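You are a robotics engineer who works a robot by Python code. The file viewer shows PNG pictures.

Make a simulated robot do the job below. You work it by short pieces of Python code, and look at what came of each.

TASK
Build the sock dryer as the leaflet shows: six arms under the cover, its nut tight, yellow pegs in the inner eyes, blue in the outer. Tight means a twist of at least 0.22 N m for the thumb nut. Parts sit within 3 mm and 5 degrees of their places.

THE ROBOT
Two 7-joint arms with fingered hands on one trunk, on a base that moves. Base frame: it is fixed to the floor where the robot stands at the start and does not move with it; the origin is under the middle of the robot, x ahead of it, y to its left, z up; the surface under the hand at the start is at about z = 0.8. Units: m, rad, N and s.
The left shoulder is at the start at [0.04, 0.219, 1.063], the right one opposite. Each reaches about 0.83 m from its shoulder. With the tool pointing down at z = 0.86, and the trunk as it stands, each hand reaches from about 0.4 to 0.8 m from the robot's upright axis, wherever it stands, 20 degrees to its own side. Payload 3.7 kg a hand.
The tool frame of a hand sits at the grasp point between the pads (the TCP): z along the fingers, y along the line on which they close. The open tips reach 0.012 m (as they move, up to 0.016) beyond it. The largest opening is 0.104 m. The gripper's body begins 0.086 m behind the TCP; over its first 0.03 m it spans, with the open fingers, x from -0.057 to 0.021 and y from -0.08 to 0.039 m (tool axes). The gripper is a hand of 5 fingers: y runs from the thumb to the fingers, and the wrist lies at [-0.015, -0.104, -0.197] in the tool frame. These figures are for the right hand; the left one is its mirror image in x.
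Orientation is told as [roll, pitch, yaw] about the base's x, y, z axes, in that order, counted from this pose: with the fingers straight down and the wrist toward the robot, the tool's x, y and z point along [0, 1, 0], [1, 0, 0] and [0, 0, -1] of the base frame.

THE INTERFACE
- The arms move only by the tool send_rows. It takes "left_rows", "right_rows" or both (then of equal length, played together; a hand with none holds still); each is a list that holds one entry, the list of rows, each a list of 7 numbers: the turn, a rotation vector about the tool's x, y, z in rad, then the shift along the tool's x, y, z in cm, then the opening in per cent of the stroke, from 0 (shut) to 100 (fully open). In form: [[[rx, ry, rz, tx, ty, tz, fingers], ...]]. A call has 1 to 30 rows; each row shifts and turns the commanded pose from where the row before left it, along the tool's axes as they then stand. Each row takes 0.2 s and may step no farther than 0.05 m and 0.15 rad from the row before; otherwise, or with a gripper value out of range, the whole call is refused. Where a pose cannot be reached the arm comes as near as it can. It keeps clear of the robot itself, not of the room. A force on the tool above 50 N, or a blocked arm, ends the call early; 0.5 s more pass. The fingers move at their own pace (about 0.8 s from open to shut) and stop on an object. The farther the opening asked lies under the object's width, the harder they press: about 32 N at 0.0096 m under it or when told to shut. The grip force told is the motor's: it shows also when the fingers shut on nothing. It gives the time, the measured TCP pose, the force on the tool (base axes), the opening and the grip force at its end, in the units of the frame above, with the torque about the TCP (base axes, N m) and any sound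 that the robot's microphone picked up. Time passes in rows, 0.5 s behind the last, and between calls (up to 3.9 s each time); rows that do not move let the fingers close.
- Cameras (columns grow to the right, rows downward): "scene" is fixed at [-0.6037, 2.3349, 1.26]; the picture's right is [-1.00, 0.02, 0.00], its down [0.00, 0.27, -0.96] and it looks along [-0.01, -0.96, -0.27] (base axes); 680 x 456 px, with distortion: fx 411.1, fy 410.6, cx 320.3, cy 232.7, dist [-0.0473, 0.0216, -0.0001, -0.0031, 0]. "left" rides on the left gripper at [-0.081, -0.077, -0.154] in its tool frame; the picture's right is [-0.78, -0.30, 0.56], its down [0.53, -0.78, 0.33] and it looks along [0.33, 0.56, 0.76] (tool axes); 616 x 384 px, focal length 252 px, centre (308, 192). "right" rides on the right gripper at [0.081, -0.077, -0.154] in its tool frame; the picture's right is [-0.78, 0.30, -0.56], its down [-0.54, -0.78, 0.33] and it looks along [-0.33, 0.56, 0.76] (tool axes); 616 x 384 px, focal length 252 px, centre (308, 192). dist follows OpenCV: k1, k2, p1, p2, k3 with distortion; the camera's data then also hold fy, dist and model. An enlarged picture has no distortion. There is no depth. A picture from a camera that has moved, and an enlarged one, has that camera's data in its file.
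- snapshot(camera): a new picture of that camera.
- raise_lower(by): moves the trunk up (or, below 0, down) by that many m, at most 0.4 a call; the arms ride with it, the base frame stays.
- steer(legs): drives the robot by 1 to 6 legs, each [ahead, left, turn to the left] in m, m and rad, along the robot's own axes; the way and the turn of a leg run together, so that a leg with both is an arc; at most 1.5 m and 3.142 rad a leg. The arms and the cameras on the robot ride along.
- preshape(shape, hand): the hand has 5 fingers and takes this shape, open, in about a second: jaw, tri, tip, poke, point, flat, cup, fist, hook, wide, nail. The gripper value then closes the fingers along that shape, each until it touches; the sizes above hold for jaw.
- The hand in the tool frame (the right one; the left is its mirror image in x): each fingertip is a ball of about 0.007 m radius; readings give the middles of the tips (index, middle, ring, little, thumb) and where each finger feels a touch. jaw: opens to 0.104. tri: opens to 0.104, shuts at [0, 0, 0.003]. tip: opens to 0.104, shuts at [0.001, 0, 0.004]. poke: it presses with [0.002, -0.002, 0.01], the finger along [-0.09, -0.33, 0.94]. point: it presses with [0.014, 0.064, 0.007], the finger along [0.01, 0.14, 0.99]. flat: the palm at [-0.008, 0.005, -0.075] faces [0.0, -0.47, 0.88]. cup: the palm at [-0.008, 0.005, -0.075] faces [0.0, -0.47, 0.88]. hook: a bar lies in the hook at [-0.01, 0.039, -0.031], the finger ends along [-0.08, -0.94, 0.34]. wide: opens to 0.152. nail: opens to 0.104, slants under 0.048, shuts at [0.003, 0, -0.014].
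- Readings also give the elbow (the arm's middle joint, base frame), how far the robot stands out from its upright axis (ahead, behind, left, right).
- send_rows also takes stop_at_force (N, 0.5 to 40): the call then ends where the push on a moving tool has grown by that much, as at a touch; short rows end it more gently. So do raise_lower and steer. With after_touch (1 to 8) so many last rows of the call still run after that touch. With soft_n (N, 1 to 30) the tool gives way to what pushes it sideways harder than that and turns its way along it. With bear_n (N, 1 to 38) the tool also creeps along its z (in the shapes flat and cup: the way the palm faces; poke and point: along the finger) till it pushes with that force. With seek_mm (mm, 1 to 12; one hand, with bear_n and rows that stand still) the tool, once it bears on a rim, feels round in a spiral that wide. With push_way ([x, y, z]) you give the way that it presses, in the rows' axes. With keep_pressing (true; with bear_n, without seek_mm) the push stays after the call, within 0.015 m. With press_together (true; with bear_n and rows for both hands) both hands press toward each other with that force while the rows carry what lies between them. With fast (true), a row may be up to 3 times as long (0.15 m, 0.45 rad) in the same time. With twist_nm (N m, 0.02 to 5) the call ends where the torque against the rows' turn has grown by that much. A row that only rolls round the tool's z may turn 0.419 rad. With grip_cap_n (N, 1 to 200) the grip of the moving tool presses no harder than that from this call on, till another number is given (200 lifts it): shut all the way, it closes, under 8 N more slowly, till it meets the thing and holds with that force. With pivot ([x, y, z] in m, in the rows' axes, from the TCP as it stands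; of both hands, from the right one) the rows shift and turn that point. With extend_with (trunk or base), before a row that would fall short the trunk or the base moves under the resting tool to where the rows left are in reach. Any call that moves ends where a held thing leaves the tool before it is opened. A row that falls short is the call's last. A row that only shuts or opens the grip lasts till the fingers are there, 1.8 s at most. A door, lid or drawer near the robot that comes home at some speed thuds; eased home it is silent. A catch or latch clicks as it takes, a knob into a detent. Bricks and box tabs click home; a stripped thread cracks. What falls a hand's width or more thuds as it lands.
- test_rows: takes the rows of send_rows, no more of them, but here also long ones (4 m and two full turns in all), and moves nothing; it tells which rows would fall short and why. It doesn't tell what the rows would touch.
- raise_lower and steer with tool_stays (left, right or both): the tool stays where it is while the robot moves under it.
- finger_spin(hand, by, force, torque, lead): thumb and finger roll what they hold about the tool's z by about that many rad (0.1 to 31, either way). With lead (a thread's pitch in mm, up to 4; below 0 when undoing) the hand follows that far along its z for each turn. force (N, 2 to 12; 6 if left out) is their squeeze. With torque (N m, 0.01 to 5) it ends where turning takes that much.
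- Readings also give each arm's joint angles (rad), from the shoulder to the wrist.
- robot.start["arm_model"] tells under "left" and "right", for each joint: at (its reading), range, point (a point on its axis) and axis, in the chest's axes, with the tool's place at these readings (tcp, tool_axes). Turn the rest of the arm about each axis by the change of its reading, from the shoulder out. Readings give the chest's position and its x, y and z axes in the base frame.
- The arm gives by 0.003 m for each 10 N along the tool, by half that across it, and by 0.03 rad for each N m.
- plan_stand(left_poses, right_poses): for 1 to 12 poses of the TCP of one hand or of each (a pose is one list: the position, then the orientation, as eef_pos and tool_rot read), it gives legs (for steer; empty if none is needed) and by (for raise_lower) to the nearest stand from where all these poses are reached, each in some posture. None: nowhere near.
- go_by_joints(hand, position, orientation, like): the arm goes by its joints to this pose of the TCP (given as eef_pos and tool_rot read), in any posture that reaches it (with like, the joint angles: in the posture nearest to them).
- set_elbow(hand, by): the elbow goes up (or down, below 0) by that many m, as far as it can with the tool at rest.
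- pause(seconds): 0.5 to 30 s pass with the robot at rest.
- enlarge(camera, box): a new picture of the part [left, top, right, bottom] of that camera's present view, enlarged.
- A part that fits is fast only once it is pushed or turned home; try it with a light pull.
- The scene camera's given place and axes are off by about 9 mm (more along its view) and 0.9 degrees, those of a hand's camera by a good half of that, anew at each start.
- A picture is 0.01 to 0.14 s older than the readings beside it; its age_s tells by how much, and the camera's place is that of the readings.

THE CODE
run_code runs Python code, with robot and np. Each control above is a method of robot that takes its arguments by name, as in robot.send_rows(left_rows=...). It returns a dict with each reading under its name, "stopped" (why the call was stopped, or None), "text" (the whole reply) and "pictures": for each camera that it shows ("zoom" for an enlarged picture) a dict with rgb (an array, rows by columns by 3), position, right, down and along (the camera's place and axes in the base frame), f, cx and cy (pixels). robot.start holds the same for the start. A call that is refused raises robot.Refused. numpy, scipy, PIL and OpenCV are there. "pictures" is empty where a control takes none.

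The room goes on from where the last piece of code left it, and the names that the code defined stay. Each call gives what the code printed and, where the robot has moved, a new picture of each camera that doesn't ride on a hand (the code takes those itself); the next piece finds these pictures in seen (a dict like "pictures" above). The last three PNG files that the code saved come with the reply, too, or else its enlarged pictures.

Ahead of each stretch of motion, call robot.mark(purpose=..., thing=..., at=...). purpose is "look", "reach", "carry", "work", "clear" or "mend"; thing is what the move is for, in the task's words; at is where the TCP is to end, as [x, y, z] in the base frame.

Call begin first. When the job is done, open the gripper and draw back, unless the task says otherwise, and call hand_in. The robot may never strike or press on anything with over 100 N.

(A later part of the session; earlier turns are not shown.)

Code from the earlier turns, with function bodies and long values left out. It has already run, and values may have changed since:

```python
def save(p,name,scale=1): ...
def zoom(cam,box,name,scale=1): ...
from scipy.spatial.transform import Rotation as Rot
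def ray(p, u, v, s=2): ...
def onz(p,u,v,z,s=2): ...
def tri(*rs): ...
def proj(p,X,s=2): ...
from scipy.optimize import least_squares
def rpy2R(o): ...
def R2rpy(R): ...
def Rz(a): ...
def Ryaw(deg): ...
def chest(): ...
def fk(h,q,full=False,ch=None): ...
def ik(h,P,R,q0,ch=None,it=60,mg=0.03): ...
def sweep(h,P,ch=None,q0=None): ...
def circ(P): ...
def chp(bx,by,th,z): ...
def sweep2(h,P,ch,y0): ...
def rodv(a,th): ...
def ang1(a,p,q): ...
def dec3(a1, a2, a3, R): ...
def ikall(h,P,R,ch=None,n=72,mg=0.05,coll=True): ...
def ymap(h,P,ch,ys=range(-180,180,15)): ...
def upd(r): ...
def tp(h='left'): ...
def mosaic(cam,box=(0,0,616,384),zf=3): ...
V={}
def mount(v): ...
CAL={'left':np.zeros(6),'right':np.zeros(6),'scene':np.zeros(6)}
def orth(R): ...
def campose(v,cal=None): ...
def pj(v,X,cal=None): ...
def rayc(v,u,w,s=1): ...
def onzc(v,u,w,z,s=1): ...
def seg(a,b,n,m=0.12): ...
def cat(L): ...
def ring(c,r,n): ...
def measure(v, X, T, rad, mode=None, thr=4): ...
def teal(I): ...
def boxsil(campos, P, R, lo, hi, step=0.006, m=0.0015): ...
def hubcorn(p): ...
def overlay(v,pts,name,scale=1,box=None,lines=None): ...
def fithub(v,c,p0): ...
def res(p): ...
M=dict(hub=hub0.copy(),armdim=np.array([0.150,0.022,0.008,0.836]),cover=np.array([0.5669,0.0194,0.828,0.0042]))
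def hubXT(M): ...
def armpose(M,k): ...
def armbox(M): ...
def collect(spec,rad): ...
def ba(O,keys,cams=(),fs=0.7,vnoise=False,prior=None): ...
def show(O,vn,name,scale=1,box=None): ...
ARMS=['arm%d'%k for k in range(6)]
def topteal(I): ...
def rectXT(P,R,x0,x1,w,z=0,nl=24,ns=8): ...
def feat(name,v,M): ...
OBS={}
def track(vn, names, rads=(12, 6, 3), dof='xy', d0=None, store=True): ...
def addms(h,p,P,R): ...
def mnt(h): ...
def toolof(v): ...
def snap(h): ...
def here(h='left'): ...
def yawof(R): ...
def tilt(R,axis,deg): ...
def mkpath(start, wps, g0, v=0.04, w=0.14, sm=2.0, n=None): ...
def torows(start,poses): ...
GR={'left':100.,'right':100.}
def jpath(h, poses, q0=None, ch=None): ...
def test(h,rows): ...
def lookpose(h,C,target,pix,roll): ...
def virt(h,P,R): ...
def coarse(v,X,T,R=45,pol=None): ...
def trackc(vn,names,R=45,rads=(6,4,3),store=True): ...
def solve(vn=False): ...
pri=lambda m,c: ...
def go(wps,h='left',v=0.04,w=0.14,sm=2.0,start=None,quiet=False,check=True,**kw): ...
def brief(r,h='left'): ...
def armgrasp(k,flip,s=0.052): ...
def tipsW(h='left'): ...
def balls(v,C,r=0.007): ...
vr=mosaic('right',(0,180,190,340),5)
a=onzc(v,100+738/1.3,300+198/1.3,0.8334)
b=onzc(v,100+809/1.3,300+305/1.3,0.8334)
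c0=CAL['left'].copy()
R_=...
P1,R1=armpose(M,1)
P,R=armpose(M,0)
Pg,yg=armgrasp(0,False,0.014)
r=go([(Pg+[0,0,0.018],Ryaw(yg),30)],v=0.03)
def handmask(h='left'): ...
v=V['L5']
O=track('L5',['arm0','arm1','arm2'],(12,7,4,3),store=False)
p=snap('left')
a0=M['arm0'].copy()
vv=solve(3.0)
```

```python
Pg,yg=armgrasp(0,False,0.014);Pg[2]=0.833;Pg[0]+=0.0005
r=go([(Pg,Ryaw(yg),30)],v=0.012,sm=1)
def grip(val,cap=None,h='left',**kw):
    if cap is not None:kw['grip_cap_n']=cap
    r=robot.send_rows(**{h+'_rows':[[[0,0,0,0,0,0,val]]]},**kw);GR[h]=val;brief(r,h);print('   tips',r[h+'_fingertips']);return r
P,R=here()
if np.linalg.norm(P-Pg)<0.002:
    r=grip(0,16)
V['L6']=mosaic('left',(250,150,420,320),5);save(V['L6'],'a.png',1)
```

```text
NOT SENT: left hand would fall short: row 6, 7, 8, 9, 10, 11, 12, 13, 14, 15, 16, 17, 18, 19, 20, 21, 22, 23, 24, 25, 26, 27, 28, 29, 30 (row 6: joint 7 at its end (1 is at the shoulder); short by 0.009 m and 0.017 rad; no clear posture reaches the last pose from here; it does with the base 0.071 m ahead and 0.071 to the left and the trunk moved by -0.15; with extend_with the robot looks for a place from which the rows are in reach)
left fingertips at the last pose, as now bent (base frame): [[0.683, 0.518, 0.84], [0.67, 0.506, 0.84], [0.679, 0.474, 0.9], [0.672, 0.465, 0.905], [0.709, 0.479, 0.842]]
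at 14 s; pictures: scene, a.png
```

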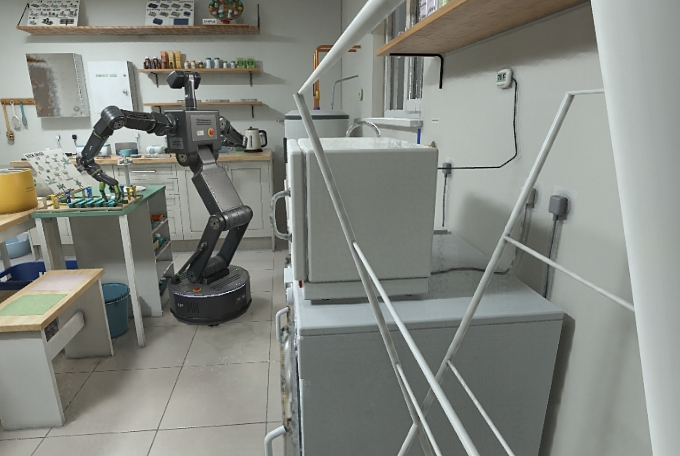

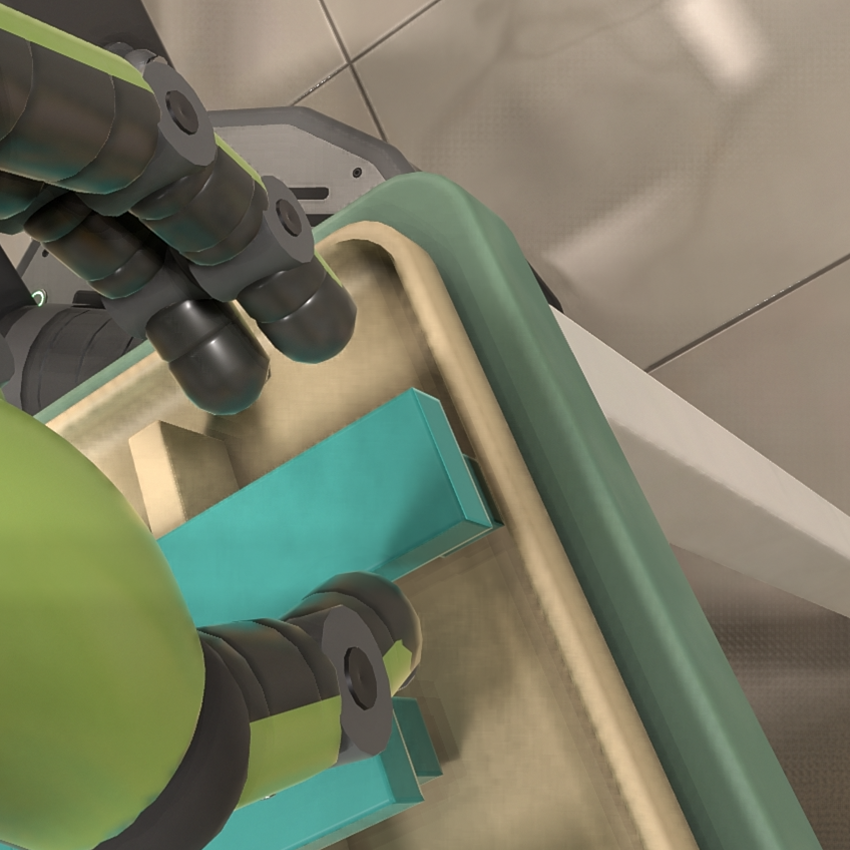

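```python
M['arm0']=a0.copy()
def solve(vn=3.0):
    keys=sorted({k[1] for k in OBS if k[1].startswith('arm')})
    R_,vv=ba(list(OBS.values()),keys+['armdim','hub'],['left','right'],prior=pri,vnoise=vn)
    print(M['armdim'],M['hub'],CAL['left'],CAL['right']);return vv
Pg,yg=armgrasp(0,False,0.014);Pg[2]=0.833;Pg[0]+=0.0007
print(Pg,here()[0]);assert np.linalg.norm(here()[0]-Pg)<0.025
r=go([(Pg,Ryaw(yg),30)],v=0.012,sm=1)
P,R=here()
if np.linalg.norm(P-Pg)<0.002:
    r=grip(0,16)
V['L6']=mosaic('left',(250,150,420,320),5);save(V['L6'],'a.png',1)
```

```text
[0.428  0.2701 0.833 ] [0.4271 0.2688 0.8506]
t 14.5 stopped None | left [0.4265, 0.2701, 0.8332] [   0.    -0.1 -176. ] F [0.1, -0.2, 0.6] T [0.05, 0.01, 0.02] w 0.0331 gf 0.1
   rows 3 err mm [-0.   0.5 -0.5] deg [-0.08  0.02 -0.22] q [ 0.87  1.81 -1.71  1.7   1.92 -1.34 -2.86]
t 16.0 stopped None | left [0.4264, 0.2703, 0.8336] [   0.    0. -176.] F [-0.5, 0.1, 0.2] T [0.01, 0.04, -0.03] w 0.0177 gf 16.0
   tips [[-0.0075, 0.0157, 0.0039], [0.0092, 0.0142, 0.0042], [0.0236, -0.0068, -0.0605], [0.0356, -0.0073, -0.0667], [0.0003, -0.0159, 0.0033]]
at 16 s; pictures: scene, a.png
```

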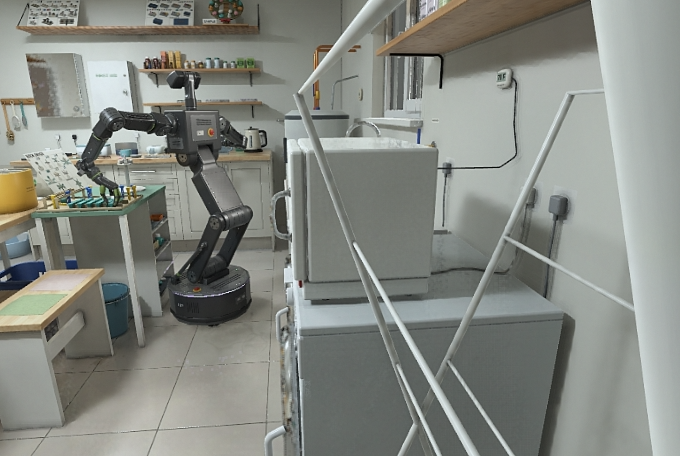

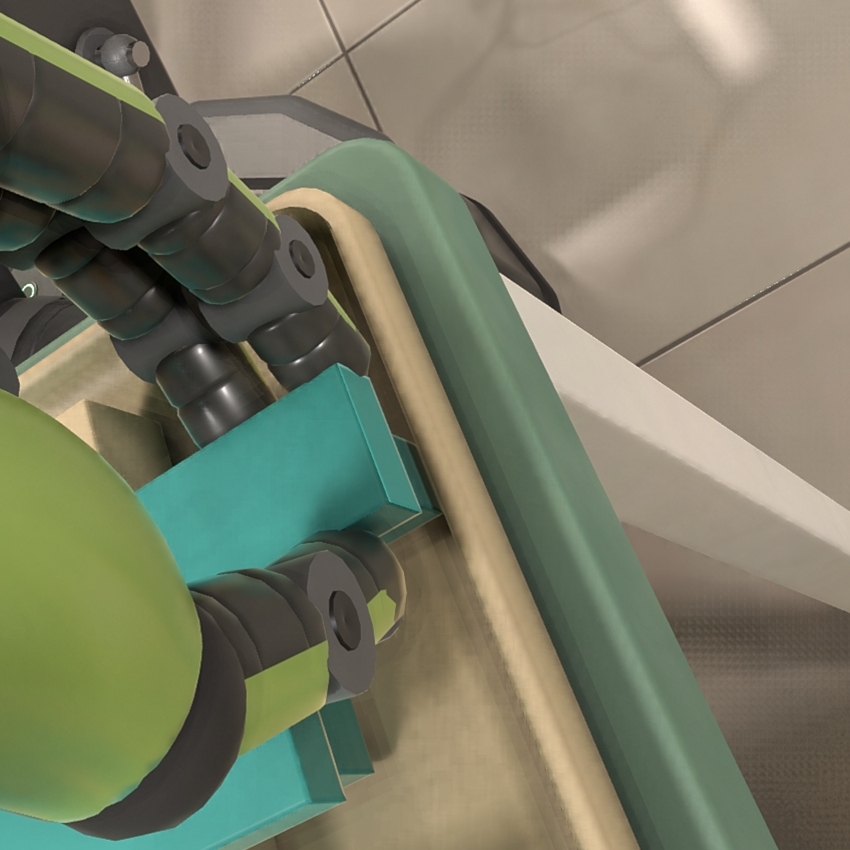

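```python
def sock(k):
    h=M['hub'];ph=h[3]+k*np.pi/3;return np.r_[h[:2]+h[4]*np.array([np.cos(ph),np.sin(ph)]),h[2]],ph
def inhand(Po,Ro):
    P,R=here();return R.T@(Po-P),R.T@Ro
def toolfor(Po,Ro,rel):
    R=Ro@rel[1].T;return Po-R@rel[0],R
ST=0.010 # tenon centre from the root end
def armseat(k):
    c,ph=sock(k);R=Rz(ph);return c+R@[-ST,0,0.008],R
rel=inhand(*armpose(M,0));print(rel[0])
Pt,Rt=toolfor(*armseat(-1),rel);print(Pt,yawof(Rt))
P,R=here()
robot.mark(purpose='carry',thing='first arm',at=Pt.round(3).tolist())
r=go([(P+[0,0,0.04],R,None,0.02),(P+[0.02,-0.03,0.15],R,None),((0.53,-0.03,1.09),Ryaw(-163),None),(np.r_[Pt[:2],1.09],Rt,None),(Pt+[0,0,0.036],Rt,None,0.025)])
V['L7']=mosaic('left',(230,150,430,340),5);save(V['L7'],'a.png',1)
V['R7']=mosaic('right',(130,80,290,200),6);save(V['R7'],'b.png',1.2)
```

```text
[-0.0134  0.0005 -0.0003]
[ 0.5951 -0.3131  1.0019] -153.5312215942545
t 21.9 stopped None | left [0.5987, -0.3121, 1.0388] [   0.1    0.2 -153.4] F [-0.4, -0.1, -0.6] T [0.0, 0.01, 0.01] w 0.0164 gf 15.8
   rows 24 err mm [2.7 0.3 1.3] deg [ 0.11 -0.07  0.2 ] q [ 1.44  0.4  -1.19  0.97  1.94 -1.77 -1.5 ]
at 22 s; pictures: scene, a.png, b.png
```

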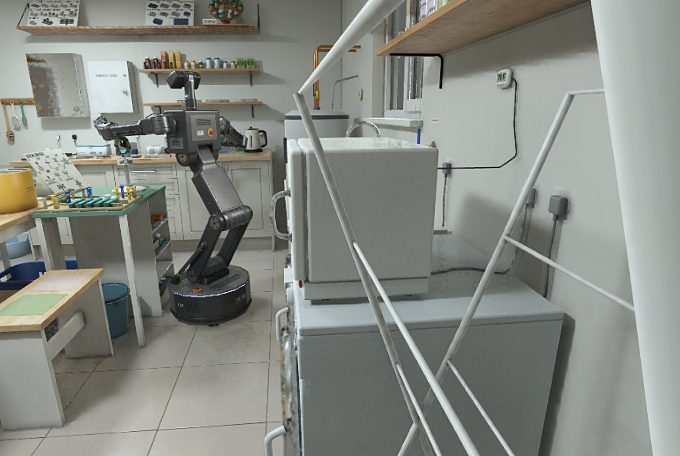

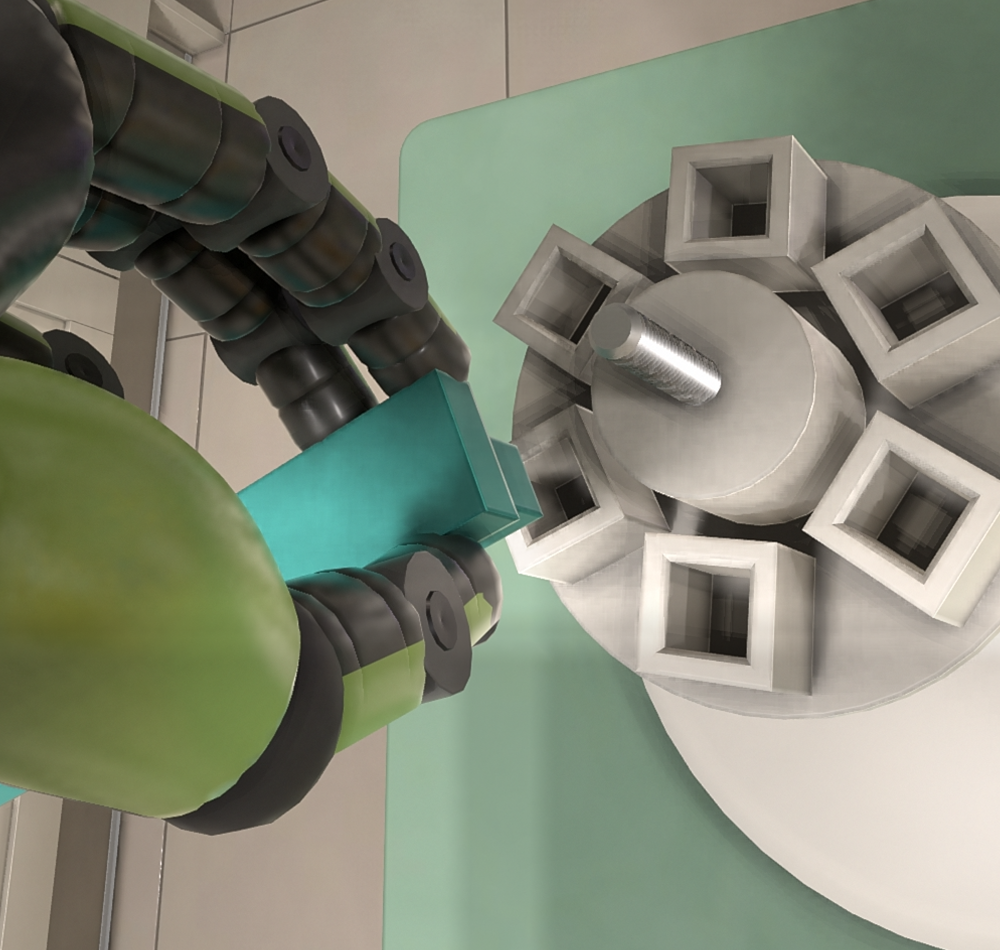

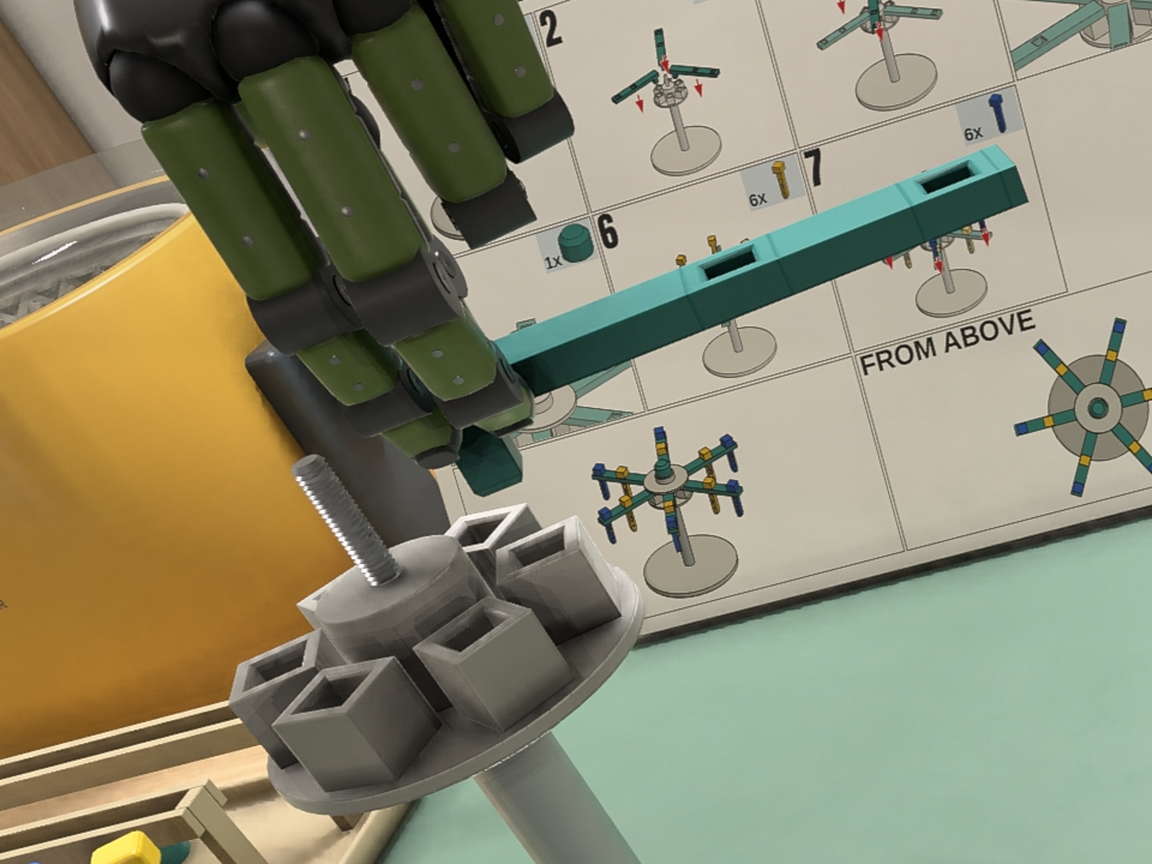

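```python
def campose(v,cal=None):
    if 'Rg' not in v:v['Rg']=orth(np.array([v['right'],v['down'],v['along']],float).T)
    c=v['fix'] if (cal is None or cal is CAL or v.get('frozen')) and 'fix' in v else (cal or CAL)[v['cam']];Rg=v['Rg']
    return np.array(v['position'])+Rg@c[3:],Rg@Rot.from_rotvec(c[:3]).as_matrix()
def localize(vn,names,rads=(8,5,3),pri_r=0.002,pri_t=0.0008,store=True):
    # view-only correction of the camera so that known fixed things fit
    v=V[vn];v.pop('fix',None);v['frozen']=False;cam=v['cam'];x=np.zeros(6)
    for rad in rads:
        v['fix']=CAL[cam]+x;O=collect({vn:names},rad)
        def res(y):
            c={cam:CAL[cam]+y};R=np.concatenate([((pj(v,o[2](M)[0][o[5]],c)-o[3])*o[4]).sum(1) for o in O]);fs=max(0.6,rad/5)
            return np.r_[np.sign(R)*fs*np.sqrt(np.log1p((R/fs)**2)),y/np.r_[[pri_r]*3,[pri_t]*3]]
        s=least_squares(res,x,x_scale=1e-3);x=s.x
    v['fix']=CAL[cam]+x;v['frozen']=True
    X=np.concatenate([o[2](M)[0] for o in O]).mean(0);p0,R0_=np.array(v['position'])+v['Rg']@CAL[cam][3:],v['Rg']@Rot.from_rotvec(CAL[cam][:3]).as_matrix();p1,R1=campose(v)
    print(vn,'n',sum(len(o[3]) for o in O),'res',np.median(np.abs(s.fun[:-6])).round(2),'seen-model mm',((p0+R0_@R1.T@(X-p1)-X)*1000).round(1))
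    return O
M['ten']=np.array([0.010,0.006,0.018])
def heldpose(M):return M['held'][:3],Rot.from_rotvec(M['held'][3:]).as_matrix()@HR0
def tenbox(M):
    c,a,l=M['ten'];return np.array([c-a,-a,-0.008-l]),np.array([c+a,a,-0.008])
feat0=feat
def feat(name,v,M):
    if name in('hbody','hten'):
        bx=armbox if name=='hbody' else tenbox
        U,T=boxsil(campose(v)[0],*heldpose(M),*bx(M),step=0.003,m=0.001)
        def fn(M):
            P,R=heldpose(M);lo,hi=bx(M);return P+(lo+U*(hi-lo))@R.T,T@R.T
        return fn,teal
    return feat0(name,v,M)
def fitheld(vns,rel,keys=('held',),rads=(14,8,4,3)):
    global HR0
    P,R=here();HR0=R@rel[1];M['held']=np.r_[P+R@rel[0],0,0,0];h0=M['held'].copy()
    for rad in rads:
        O=collect({vn:['hbody','hten'] for vn in vns},rad);R_,_=ba(O,list(keys),fs=max(0.6,rad/5),prior=lambda m,c:(m['held']-h0)/np.r_[[0.005]*3,[0.1]*3])
    print('held',(M['held'][:3]-h0[:3]).round(4),'rot deg',np.degrees(M['held'][3:]).round(2),[(o[0],o[1],len(r),float(np.median(np.abs(r)).round(2))) for o,r in zip(O,R_)]);return O
OL=localize('L7',['hub'],(14,8,5,3));OR=localize('R7',['hub'])
O=fitheld(['L7','R7'],rel);O=fitheld(['L7','R7'],inhand(*heldpose(M)),('held','ten'),(10,6,4,3));print(M['ten'])
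show(O+OL,'L7','a.png',1.8,(200,100,850,720));show(O+OR,'R7','b.png',1.6,(170,100,900,700))
```

```text
L7 n 112 res 0.23 seen-model mm [ 0.2 -0.9  0.5]
R7 n 109 res 0.17 seen-model mm [ 0.1 -0.  -0.2]
held [ 0.0016  0.     -0.0008] rot deg [ 2.77 -1.67 -0.56] [('L7', 'hbody', 38, 0.41), ('L7', 'hten', 18, 0.62), ('R7', 'hbody', 105, 0.2), ('R7', 'hten', 20, 1.02)]
held [-0.0001 -0.     -0.0001] rot deg [-0.02 -0.03  0.05] [('L7', 'hbody', 35, 0.4), ('L7', 'hten', 32, 1.24), ('R7', 'hbody', 105, 0.13), ('R7', 'hten', 24, 0.13)]
[0.0092 0.0053 0.0179]
at 22 s; pictures: a.png, b.png
```

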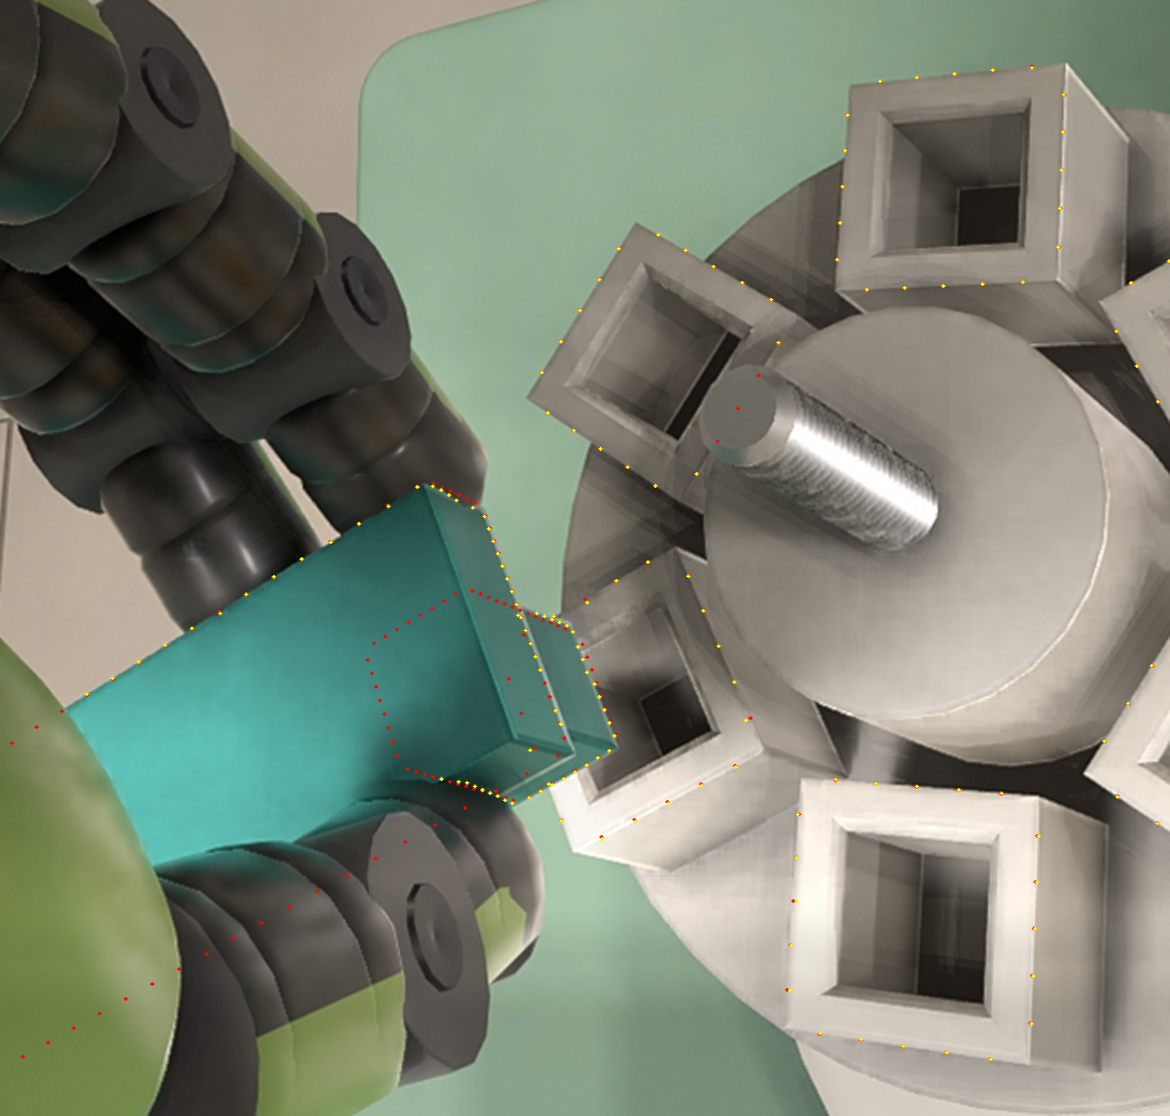

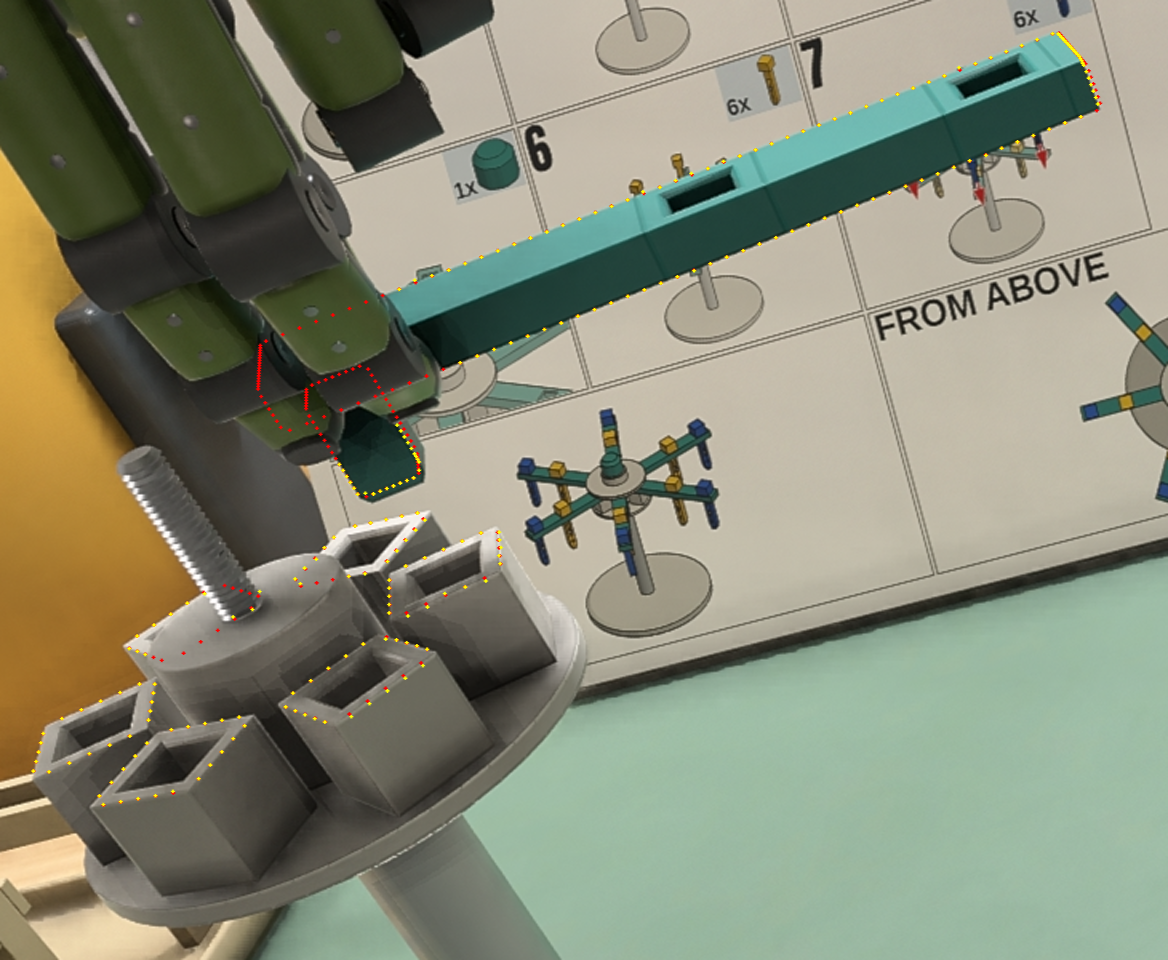

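```python
v=V['L7'];c=[onzc(v,200+a/1.8,100+b/1.8,0.9942-0.001) for a,b in[(846,830),(992,843),(985,1003),(837,988)]];print('socket inner',[round(np.linalg.norm(c[i]-c[i-1]),4) for i in range(4)])
c=[onzc(v,200+a/1.8,100+b/1.8,0.9942) for a,b in[(832,816),(1000,830),(994,1017),(821,997)]];print('mouth',[round(np.linalg.norm(c[i]-c[i-1]),4) for i in range(4)])
M['ten']=np.array([0.0093,0.0054,0.018]);ST=0.0093
rel=inhand(*heldpose(M));print(rel[0],np.degrees(Rot.from_matrix(rel[1]@np.diag([1,-1,-1.])).as_rotvec()))
Pt,Rt=toolfor(*armseat(-1),rel);print(Pt,np.degrees(R2rpy(Rt)))
r=go([(Pt+[0,0,0.0215],Rt,None)],v=0.012,sm=1)
def boxaround(cam,X,m=8):
    u=pj(snap(cam),X);return (*(u.min(0)-m),*(u.max(0)+m))
def hubpts():return np.concatenate([ring(np.r_[M['hub'][:2],z],0.046,12)[0] for z in(0.99,1.04)])
def checkarm(k,rel,tag,img=True):
    P,R=here();Po=P+R@rel[0];Ro=R@rel[1];X=np.r_[hubpts(),[Po,Po+Ro@[0.15,0.01,0],Po+Ro@[0.15,-0.01,-0.01]]]
    V['Lc']=mosaic('left',boxaround('left',X),4);V['Rc']=mosaic('right',boxaround('right',X),6)
    OL=localize('Lc',['hub'],(12,7,4,3));OR=localize('Rc',['hub']);O=fitheld(['Lc','Rc'],rel)
    Po,Ro=heldpose(M);c,ph=sock(k);Rs=Rz(ph)
    print('tenon foot - socket (radial,across,up) mm',(Rs.T@(Po+Ro@[ST,0,-0.026]-c)*1000).round(2),'roll,pitch,yaw',np.degrees(Rot.from_matrix(Rs.T@Ro).as_rotvec()).round(2))
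    if img:
        show(O+OL,'Lc','a.png',700/max(V['Lc']['rgb'].shape));show(O+OR,'Rc','b.png',900/max(V['Rc']['rgb'].shape))
    return inhand(Po,Ro)
rel=checkarm(-1,rel,'a')
```

```text
socket inner [np.float64(0.0131), np.float64(0.0129), np.float64(0.0128), np.float64(0.0128)]
mouth [np.float64(0.015), np.float64(0.0148), np.float64(0.0148), np.float64(0.0149)]
[-0.0127 -0.0009  0.0006] [ 2.7449 -1.7346  0.3086]
[ 0.594  -0.3137  1.0032] [   1.7285   -2.7491 -153.0621]
t 23.0 stopped None | left [0.5948, -0.3138, 1.0252] [   1.8   -2.9 -152.8] F [0.6, -0.4, -0.8] T [0.03, 0.01, -0.01] w 0.0164 gf 15.7
   rows 3 err mm [1.4 0.8 0.3] deg [-0.21  0.01  0.2 ] q [ 1.4   0.43 -1.19  1.    1.98 -1.71 -1.52]
Lc n 112 res 0.18 seen-model mm [1.8 0.6 0.1]
Rc n 102 res 0.12 seen-model mm [ 0.5  0.1 -0.3]
held [-0.0015 -0.0014  0.0002] rot deg [ 0.03  0.02 -0.08] [('Lc', 'hbody', 49, 0.36), ('Lc', 'hten', 16, 1.12), ('Rc', 'hbody', 106, 0.2), ('Rc', 'hten', 22, 1.95)]
tenon foot - socket (radial,across,up) mm [ 0.62 -0.42  4.01] roll,pitch,yaw [-0.11 -0.15  0.12]
at 23 s; pictures: scene, a.png, b.png
```

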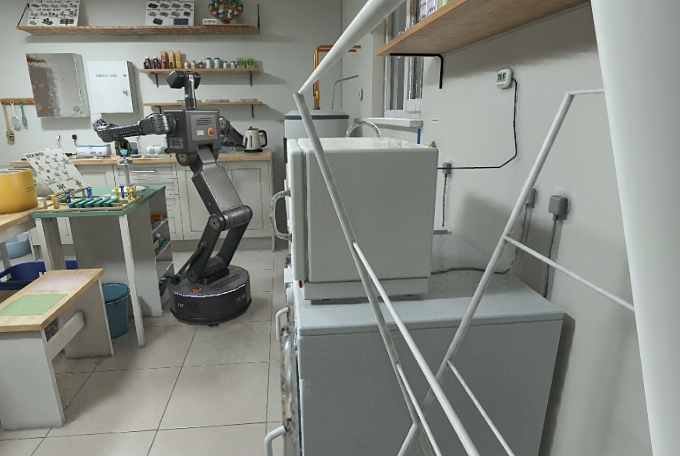

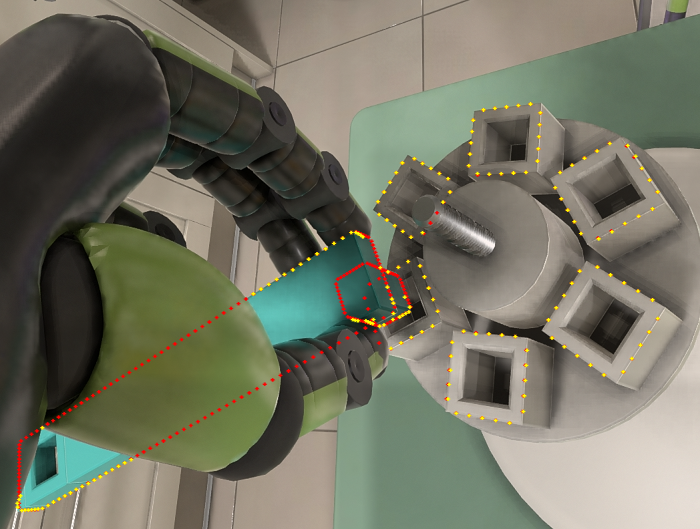

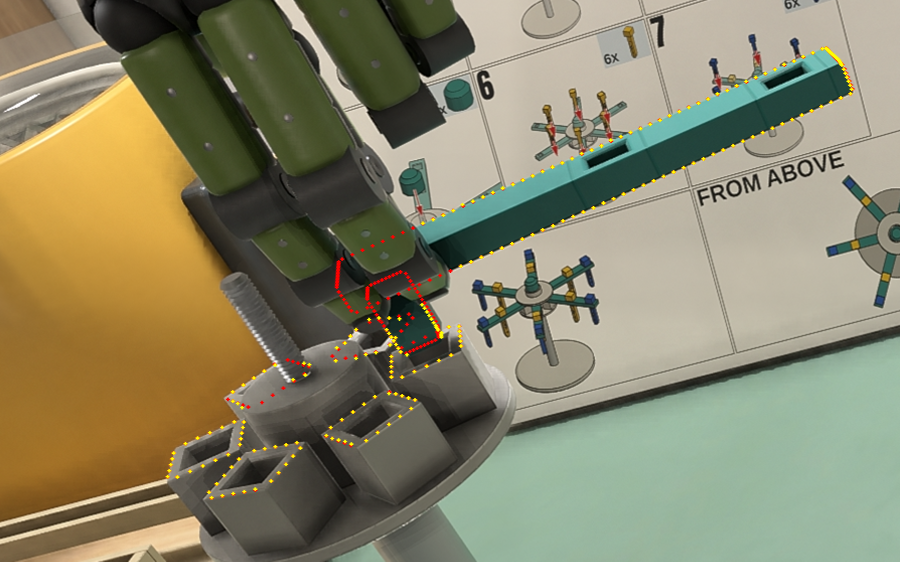

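```python
Pt,Rt=toolfor(*armseat(-1),rel)
r=go([(Pt+[0,0,0.019],Rt,None,0.003),(Pt+[0,0,-0.0005],Rt,None)],v=0.005,sm=1,stop_at_force=6)
rel2=checkarm(-1,rel,'a')
```

```text
t 24.6 stopped None | left [0.5945, -0.3107, 1.0029] [   2.1   -3.  -152.9] F [1.8, -1.7, 2.2] T [0.02, 0.02, 0.06] w 0.0162 gf 15.9
   rows 6 err mm [-2.3  0.1  0.9] deg [-0.17  0.07  0.17] q [ 1.36  0.44 -1.19  1.01  1.96 -1.69 -1.55]
Lc n 101 res 0.25 seen-model mm [-0.4 -0.1 -0.2]
Rc n 85 res 0.15 seen-model mm [ 0.2 -0.2 -0.2]
held [0.0021 0.001  0.0006] rot deg [ 0.17  0.07 -0.16] [('Lc', 'hbody', 42, 0.4), ('Lc', 'hten', 6, 1.21), ('Rc', 'hbody', 106, 0.09)]
tenon foot - socket (radial,across,up) mm [ -1.01   0.2  -17.09] roll,pitch,yaw [-0.13  0.06  0.02]
at 25 s; pictures: scene, a.png, b.png
```

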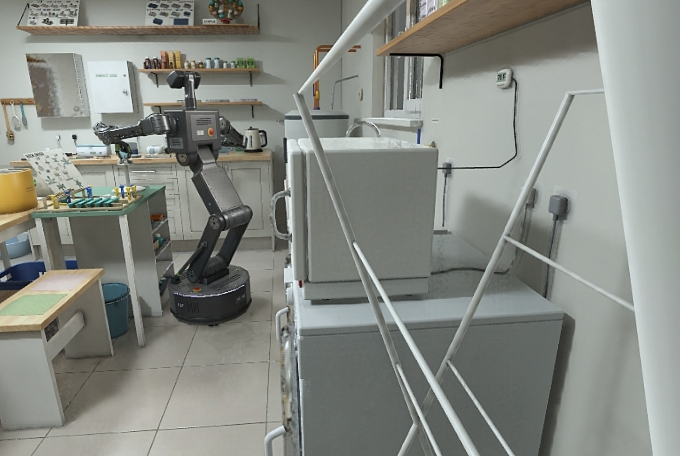

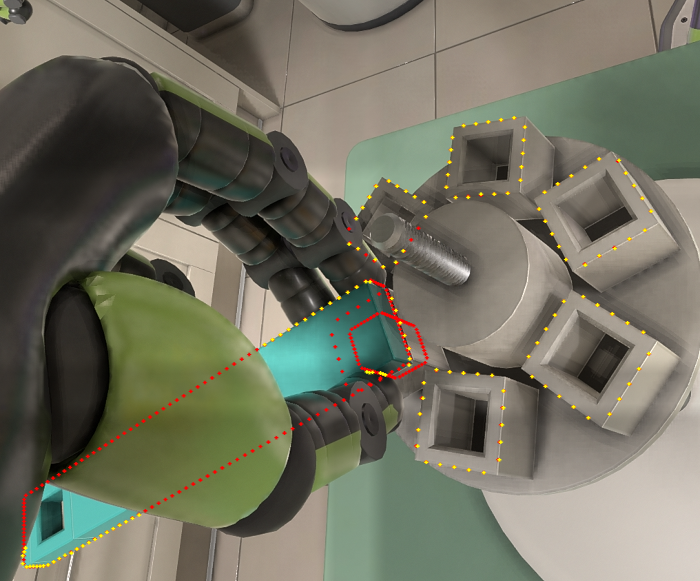

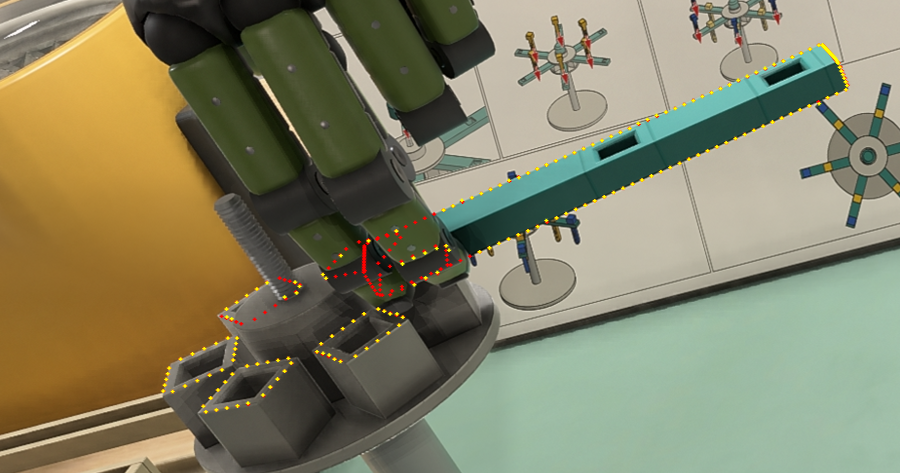

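```python
ST=0.0097;M['ten'][0]=ST
def release(val,h='left'):
    r=robot.send_rows(**{h+'_rows':[[[0,0,0,0,0,0,val]]]});GR[h]=val;upd(r);return r
def go(wps,h='left',v=0.04,w=0.14,sm=2.0,start=None,quiet=False,check=True,pre=None,post=None,**kw):
    s=here(h) if start is None else start
    g0=GR[h] if pre is None else pre
    poses=mkpath(s,wps,g0,v,w,sm);rows=torows(s,poses)
    if pre is not None:rows=[[0,0,0,0,0,0,pre]]+rows
    if post is not None:rows=rows+[[0,0,0,0,0,0,post]]
    if check:
        rr=rows
        if len(rr)>30:rr=torows(s,poses[1::2]+poses[-1:])
        t=test(h,rr)
        if not t.startswith('every row'):
            print('NOT SENT:',t);raise RuntimeError('reach')
    for i in range(0,len(rows),30):
        r=robot.send_rows(**{h+'_rows':[rows[i:i+30]]},**kw);upd(r)
        if r['stopped']:break
    GR[h]=rows[-1][6];P,R=here(h)
    if not quiet:brief(r,h)
    print('   rows',len(rows),'err mm',((P-poses[-1][0])*1000).round(1),'deg',np.degrees(Rot.from_matrix(R@poses[-1][1].T).as_rotvec()).round(2),'q',np.round(r[h+'_joint angles'],2))
    return r
def seated(k,img=None):
    # pose of a mounted arm, from the right camera
    global HR0
    Po,Ro=armseat(k);X=np.r_[hubpts(),[Po+Ro@[0.15,0.012,0],Po+Ro@[0.15,-0.012,-0.015]]]
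    V['Rs']=mosaic('right',boxaround('right',X),6);OR=localize('Rs',['hub'],(5,3),pri_r=0.001,pri_t=0.0003)
    HR0=Ro;M['held']=np.r_[Po,0,0,0];h0=M['held'].copy()
    for rad in(14,8,4,3):
        O=collect({'Rs':['hbody']},rad);R_,_=ba(O,['held'],fs=max(0.6,rad/5),prior=lambda m,c:(m['held']-h0)/np.r_[0.0002,0.0002,0.003,[0.03]*3])
    P,R=heldpose(M);print('arm',k,'root off mm',(Ro.T@(P-Po)*1000).round(1),'tip off',(Ro.T@(P+R@[0.15,0,0]-Po-Ro@[0.15,0,0])*1000).round(1),'rpy',np.degrees(Rot.from_matrix(Ro.T@R).as_rotvec()).round(1),'n',len(R_[0]),np.median(np.abs(R_[0])).round(2))
    if img:show(O,'Rs',img,900/max(V['Rs']['rgb'].shape))
def seearm(k,names,img='a.png'):
    X=np.concatenate([feat(n,None,M)[0](M)[0] for n in names]);b=boxaround('left',X,15);b=(max(b[0],150),max(b[1],100),b[2],b[3])
    V['Lp']=mosaic('left',b,3);v=V['Lp'];a0=M['arm%d'%k].copy()
    for rad in(10,6,3):
        O=collect({'Lp':['arm%d'%k]},rad);R_,_=ba(O,['arm%d'%k],fs=max(0.6,rad/5),prior=lambda m,c:(m['arm%d'%k]-a0)/[0.003,0.003,0.02])
    print('arm',k,'moved',((M['arm%d'%k]-a0)*1000).round(1),'n',len(R_[0]),np.median(np.abs(R_[0])).round(2))
    if img:show(O,'Lp',img,800/max(v['rgb'].shape))
Pg,yg=armgrasp(1,False);P,R=here()
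robot.mark(purpose='reach',thing='second arm',at=Pg.round(3).tolist())
r=go([(P+[0,0,0.02],R,30,0.015),(P+[0,0,0.075],R,30),((0.53,-0.05,1.07),Ryaw(-165),30),(Pg+[0,-0.01,0.08],Ryaw(yg),30),(Pg+[0,0,0.022],Ryaw(yg),30,0.03)],pre=27)
seearm(1,['arm1']);seated(-1,'b.png')
```

```text
t 30.8 stopped None | left [0.4662, 0.2087, 0.8557] [  -0.1   -0.2 -176. ] F [-0.5, 0.3, -0.4] T [-0.01, 0.01, 0.0] w 0.0303 gf 0.0
   rows 22 err mm [4.4 1.2 0.3] deg [ 0.07  0.19 -0.2 ] q [ 0.81  1.73 -1.48  1.75  1.93 -1.47 -2.66]
arm 1 moved [ 0.8  1.  -0.2] n 36 0.29
Rs n 94 res 0.18 seen-model mm [ 0.  -0.2 -0.3]
arm -1 root off mm [0.3 0.1 1.7] tip off [ 0.1 -1.5 -5.7] rpy [ 1.2  2.8 -0.6] n 148 0.22
at 31 s; pictures: scene, a.png, b.png
```

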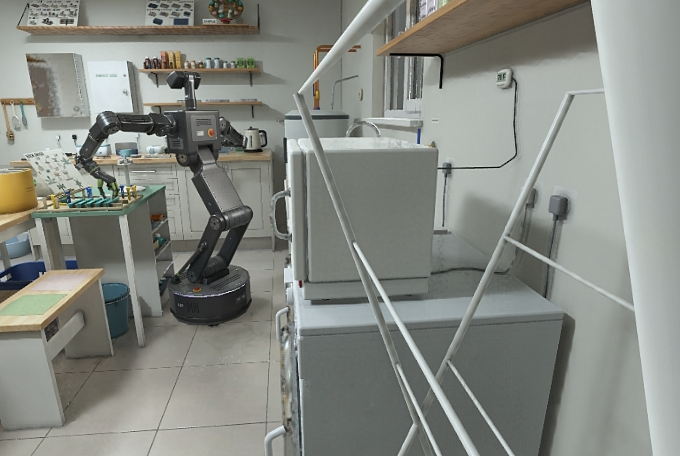

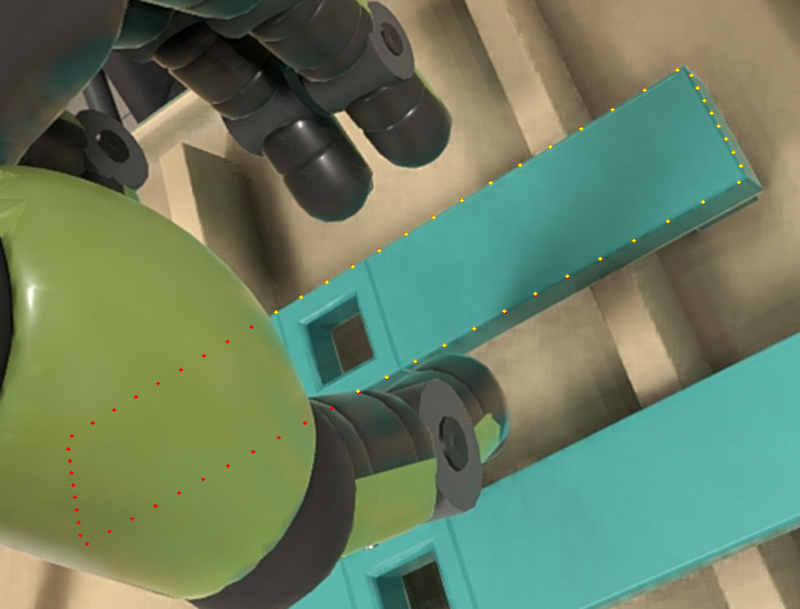

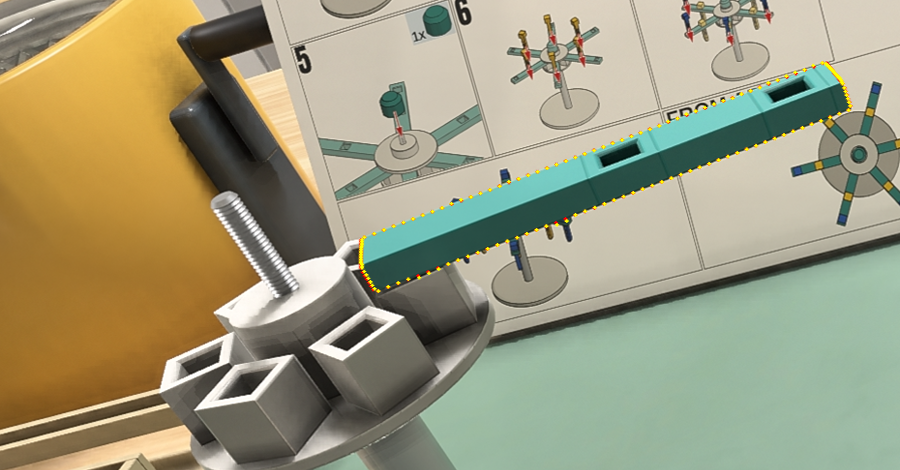

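```python
def pickarm(k,flip,s=0.052):
    Pg,yg=armgrasp(k,flip,s);Pg[2]=0.8332;assert np.linalg.norm(here()[0]-Pg)<0.04
    r=go([(Pg+[0,0,0.013],Ryaw(yg),30,0.01),(Pg,Ryaw(yg),30)],v=0.012,sm=1,post=0,grip_cap_n=16);print(r['left_fingertips'])
    return inhand(*armpose(M,k))
rel=pickarm(1,False);print(rel[0])
save(mosaic('left',(250,150,450,320),4),'a.png',1)
Pt,Rt=toolfor(*armseat(1),rel);print(Pt,yawof(Rt))
P,R=here();wp=[(P+[0,0,0.035],R,None,0.02),(P+[0.02,-0.01,0.13],Ryaw(-160),None),((0.58,0.0,1.06),Ryaw(-90),None),(np.r_[Pt[:2],1.065],Rt,None),(Pt+[0,0,0.028],Rt,None,0.025)]
ps=mkpath((P,R),wp,0,w=0.145);print(len(ps),test('left',torows((P,R),ps)))
```

```text
t 33.2 stopped None | left [0.4626, 0.2089, 0.8334] [   0.1    0.3 -175.7] F [-0.5, 0.3, 0.1] T [0.02, -0.02, 0.01] w 0.0168 gf 16.1
   rows 5 err mm [-0.7 -0.3  0.2] deg [ 0.07 -0.2  -0.11] q [ 0.78  1.7  -1.51  1.72  1.92 -1.4  -2.67]
[[-0.009, 0.0155, 0.0045], [0.0087, 0.0155, 0.0034], [0.0251, -0.0072, -0.0594], [0.0361, -0.007, -0.0664], [-0.0001, -0.0158, 0.003]]
[-0.0523 -0.0006  0.0002]
[ 0.6205 -0.2181  1.0023] -33.438492987228436
23 every row is in reach
left fingertips at the last pose, as now bent (base frame): [[0.629, -0.235, 1.027], [0.638, -0.219, 1.027], [0.629, -0.194, 1.091], [0.635, -0.185, 1.097], [0.607, -0.209, 1.028]]
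at 33 s; pictures: scene, a.png
```

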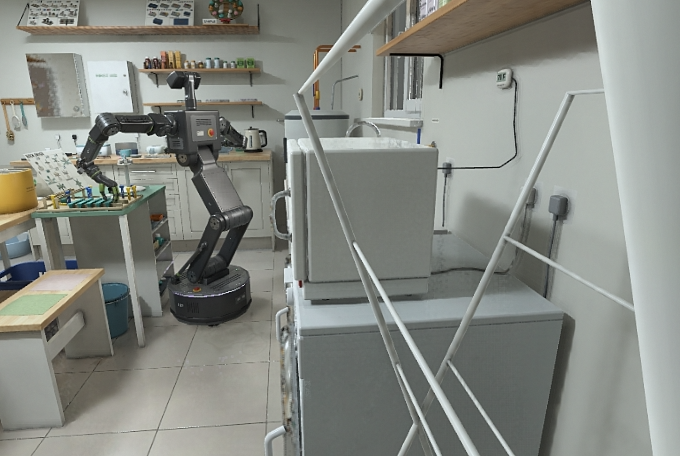

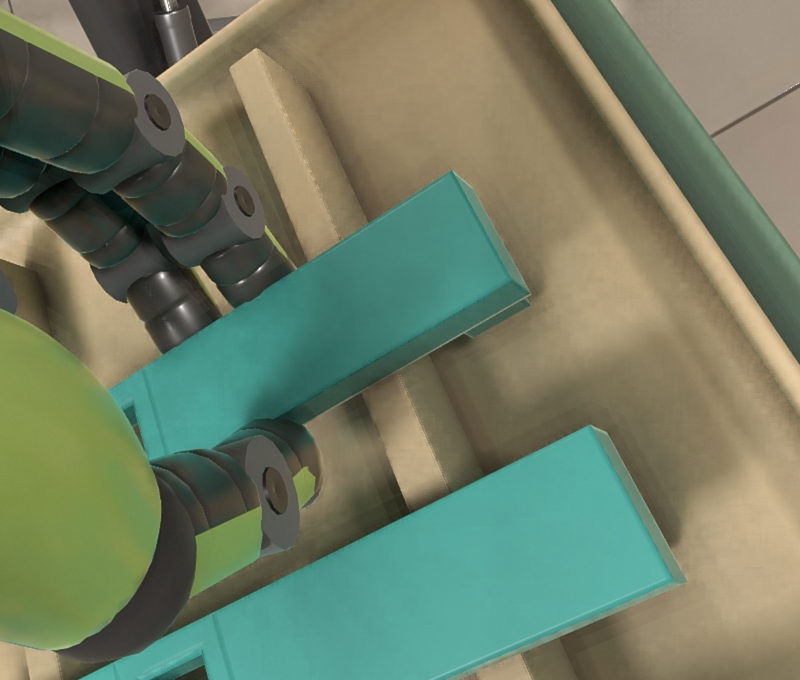

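```python
robot.mark(purpose='carry',thing='second arm',at=Pt.round(3).tolist())
r=go(wp,w=0.145)
rel=checkarm(1,rel,'a')
```

```text
t 38.8 stopped None | left [0.6208, -0.2193, 1.0309] [ -0.1   0.3 -33.3] F [1.1, -0.2, -0.5] T [0.0, 0.01, 0.0] w 0.0161 gf 16.0
   rows 23 err mm [ 0.8 -1.4  0.2] deg [0.13 0.01 0.07] q [ 1.23  0.93 -1.09  2.02  0.96 -1.45  0.92]
Lc n 103 res 0.14 seen-model mm [ 1.1 -0.4 -0.2]
Rc n 93 res 0.21 seen-model mm [ 0.2 -0.7 -0.7]
held [ 0.0019  0.0018 -0.001 ] rot deg [-1.18 -1.08  0.84] [('Lc', 'hbody', 54, 0.28), ('Rc', 'hbody', 70, 0.2), ('Rc', 'hten', 10, 1.47)]
tenon foot - socket (radial,across,up) mm [ 1.62 -2.68  9.04] roll,pitch,yaw [-1.47  0.3   0.91]
at 39 s; pictures: scene, a.png, b.png
```

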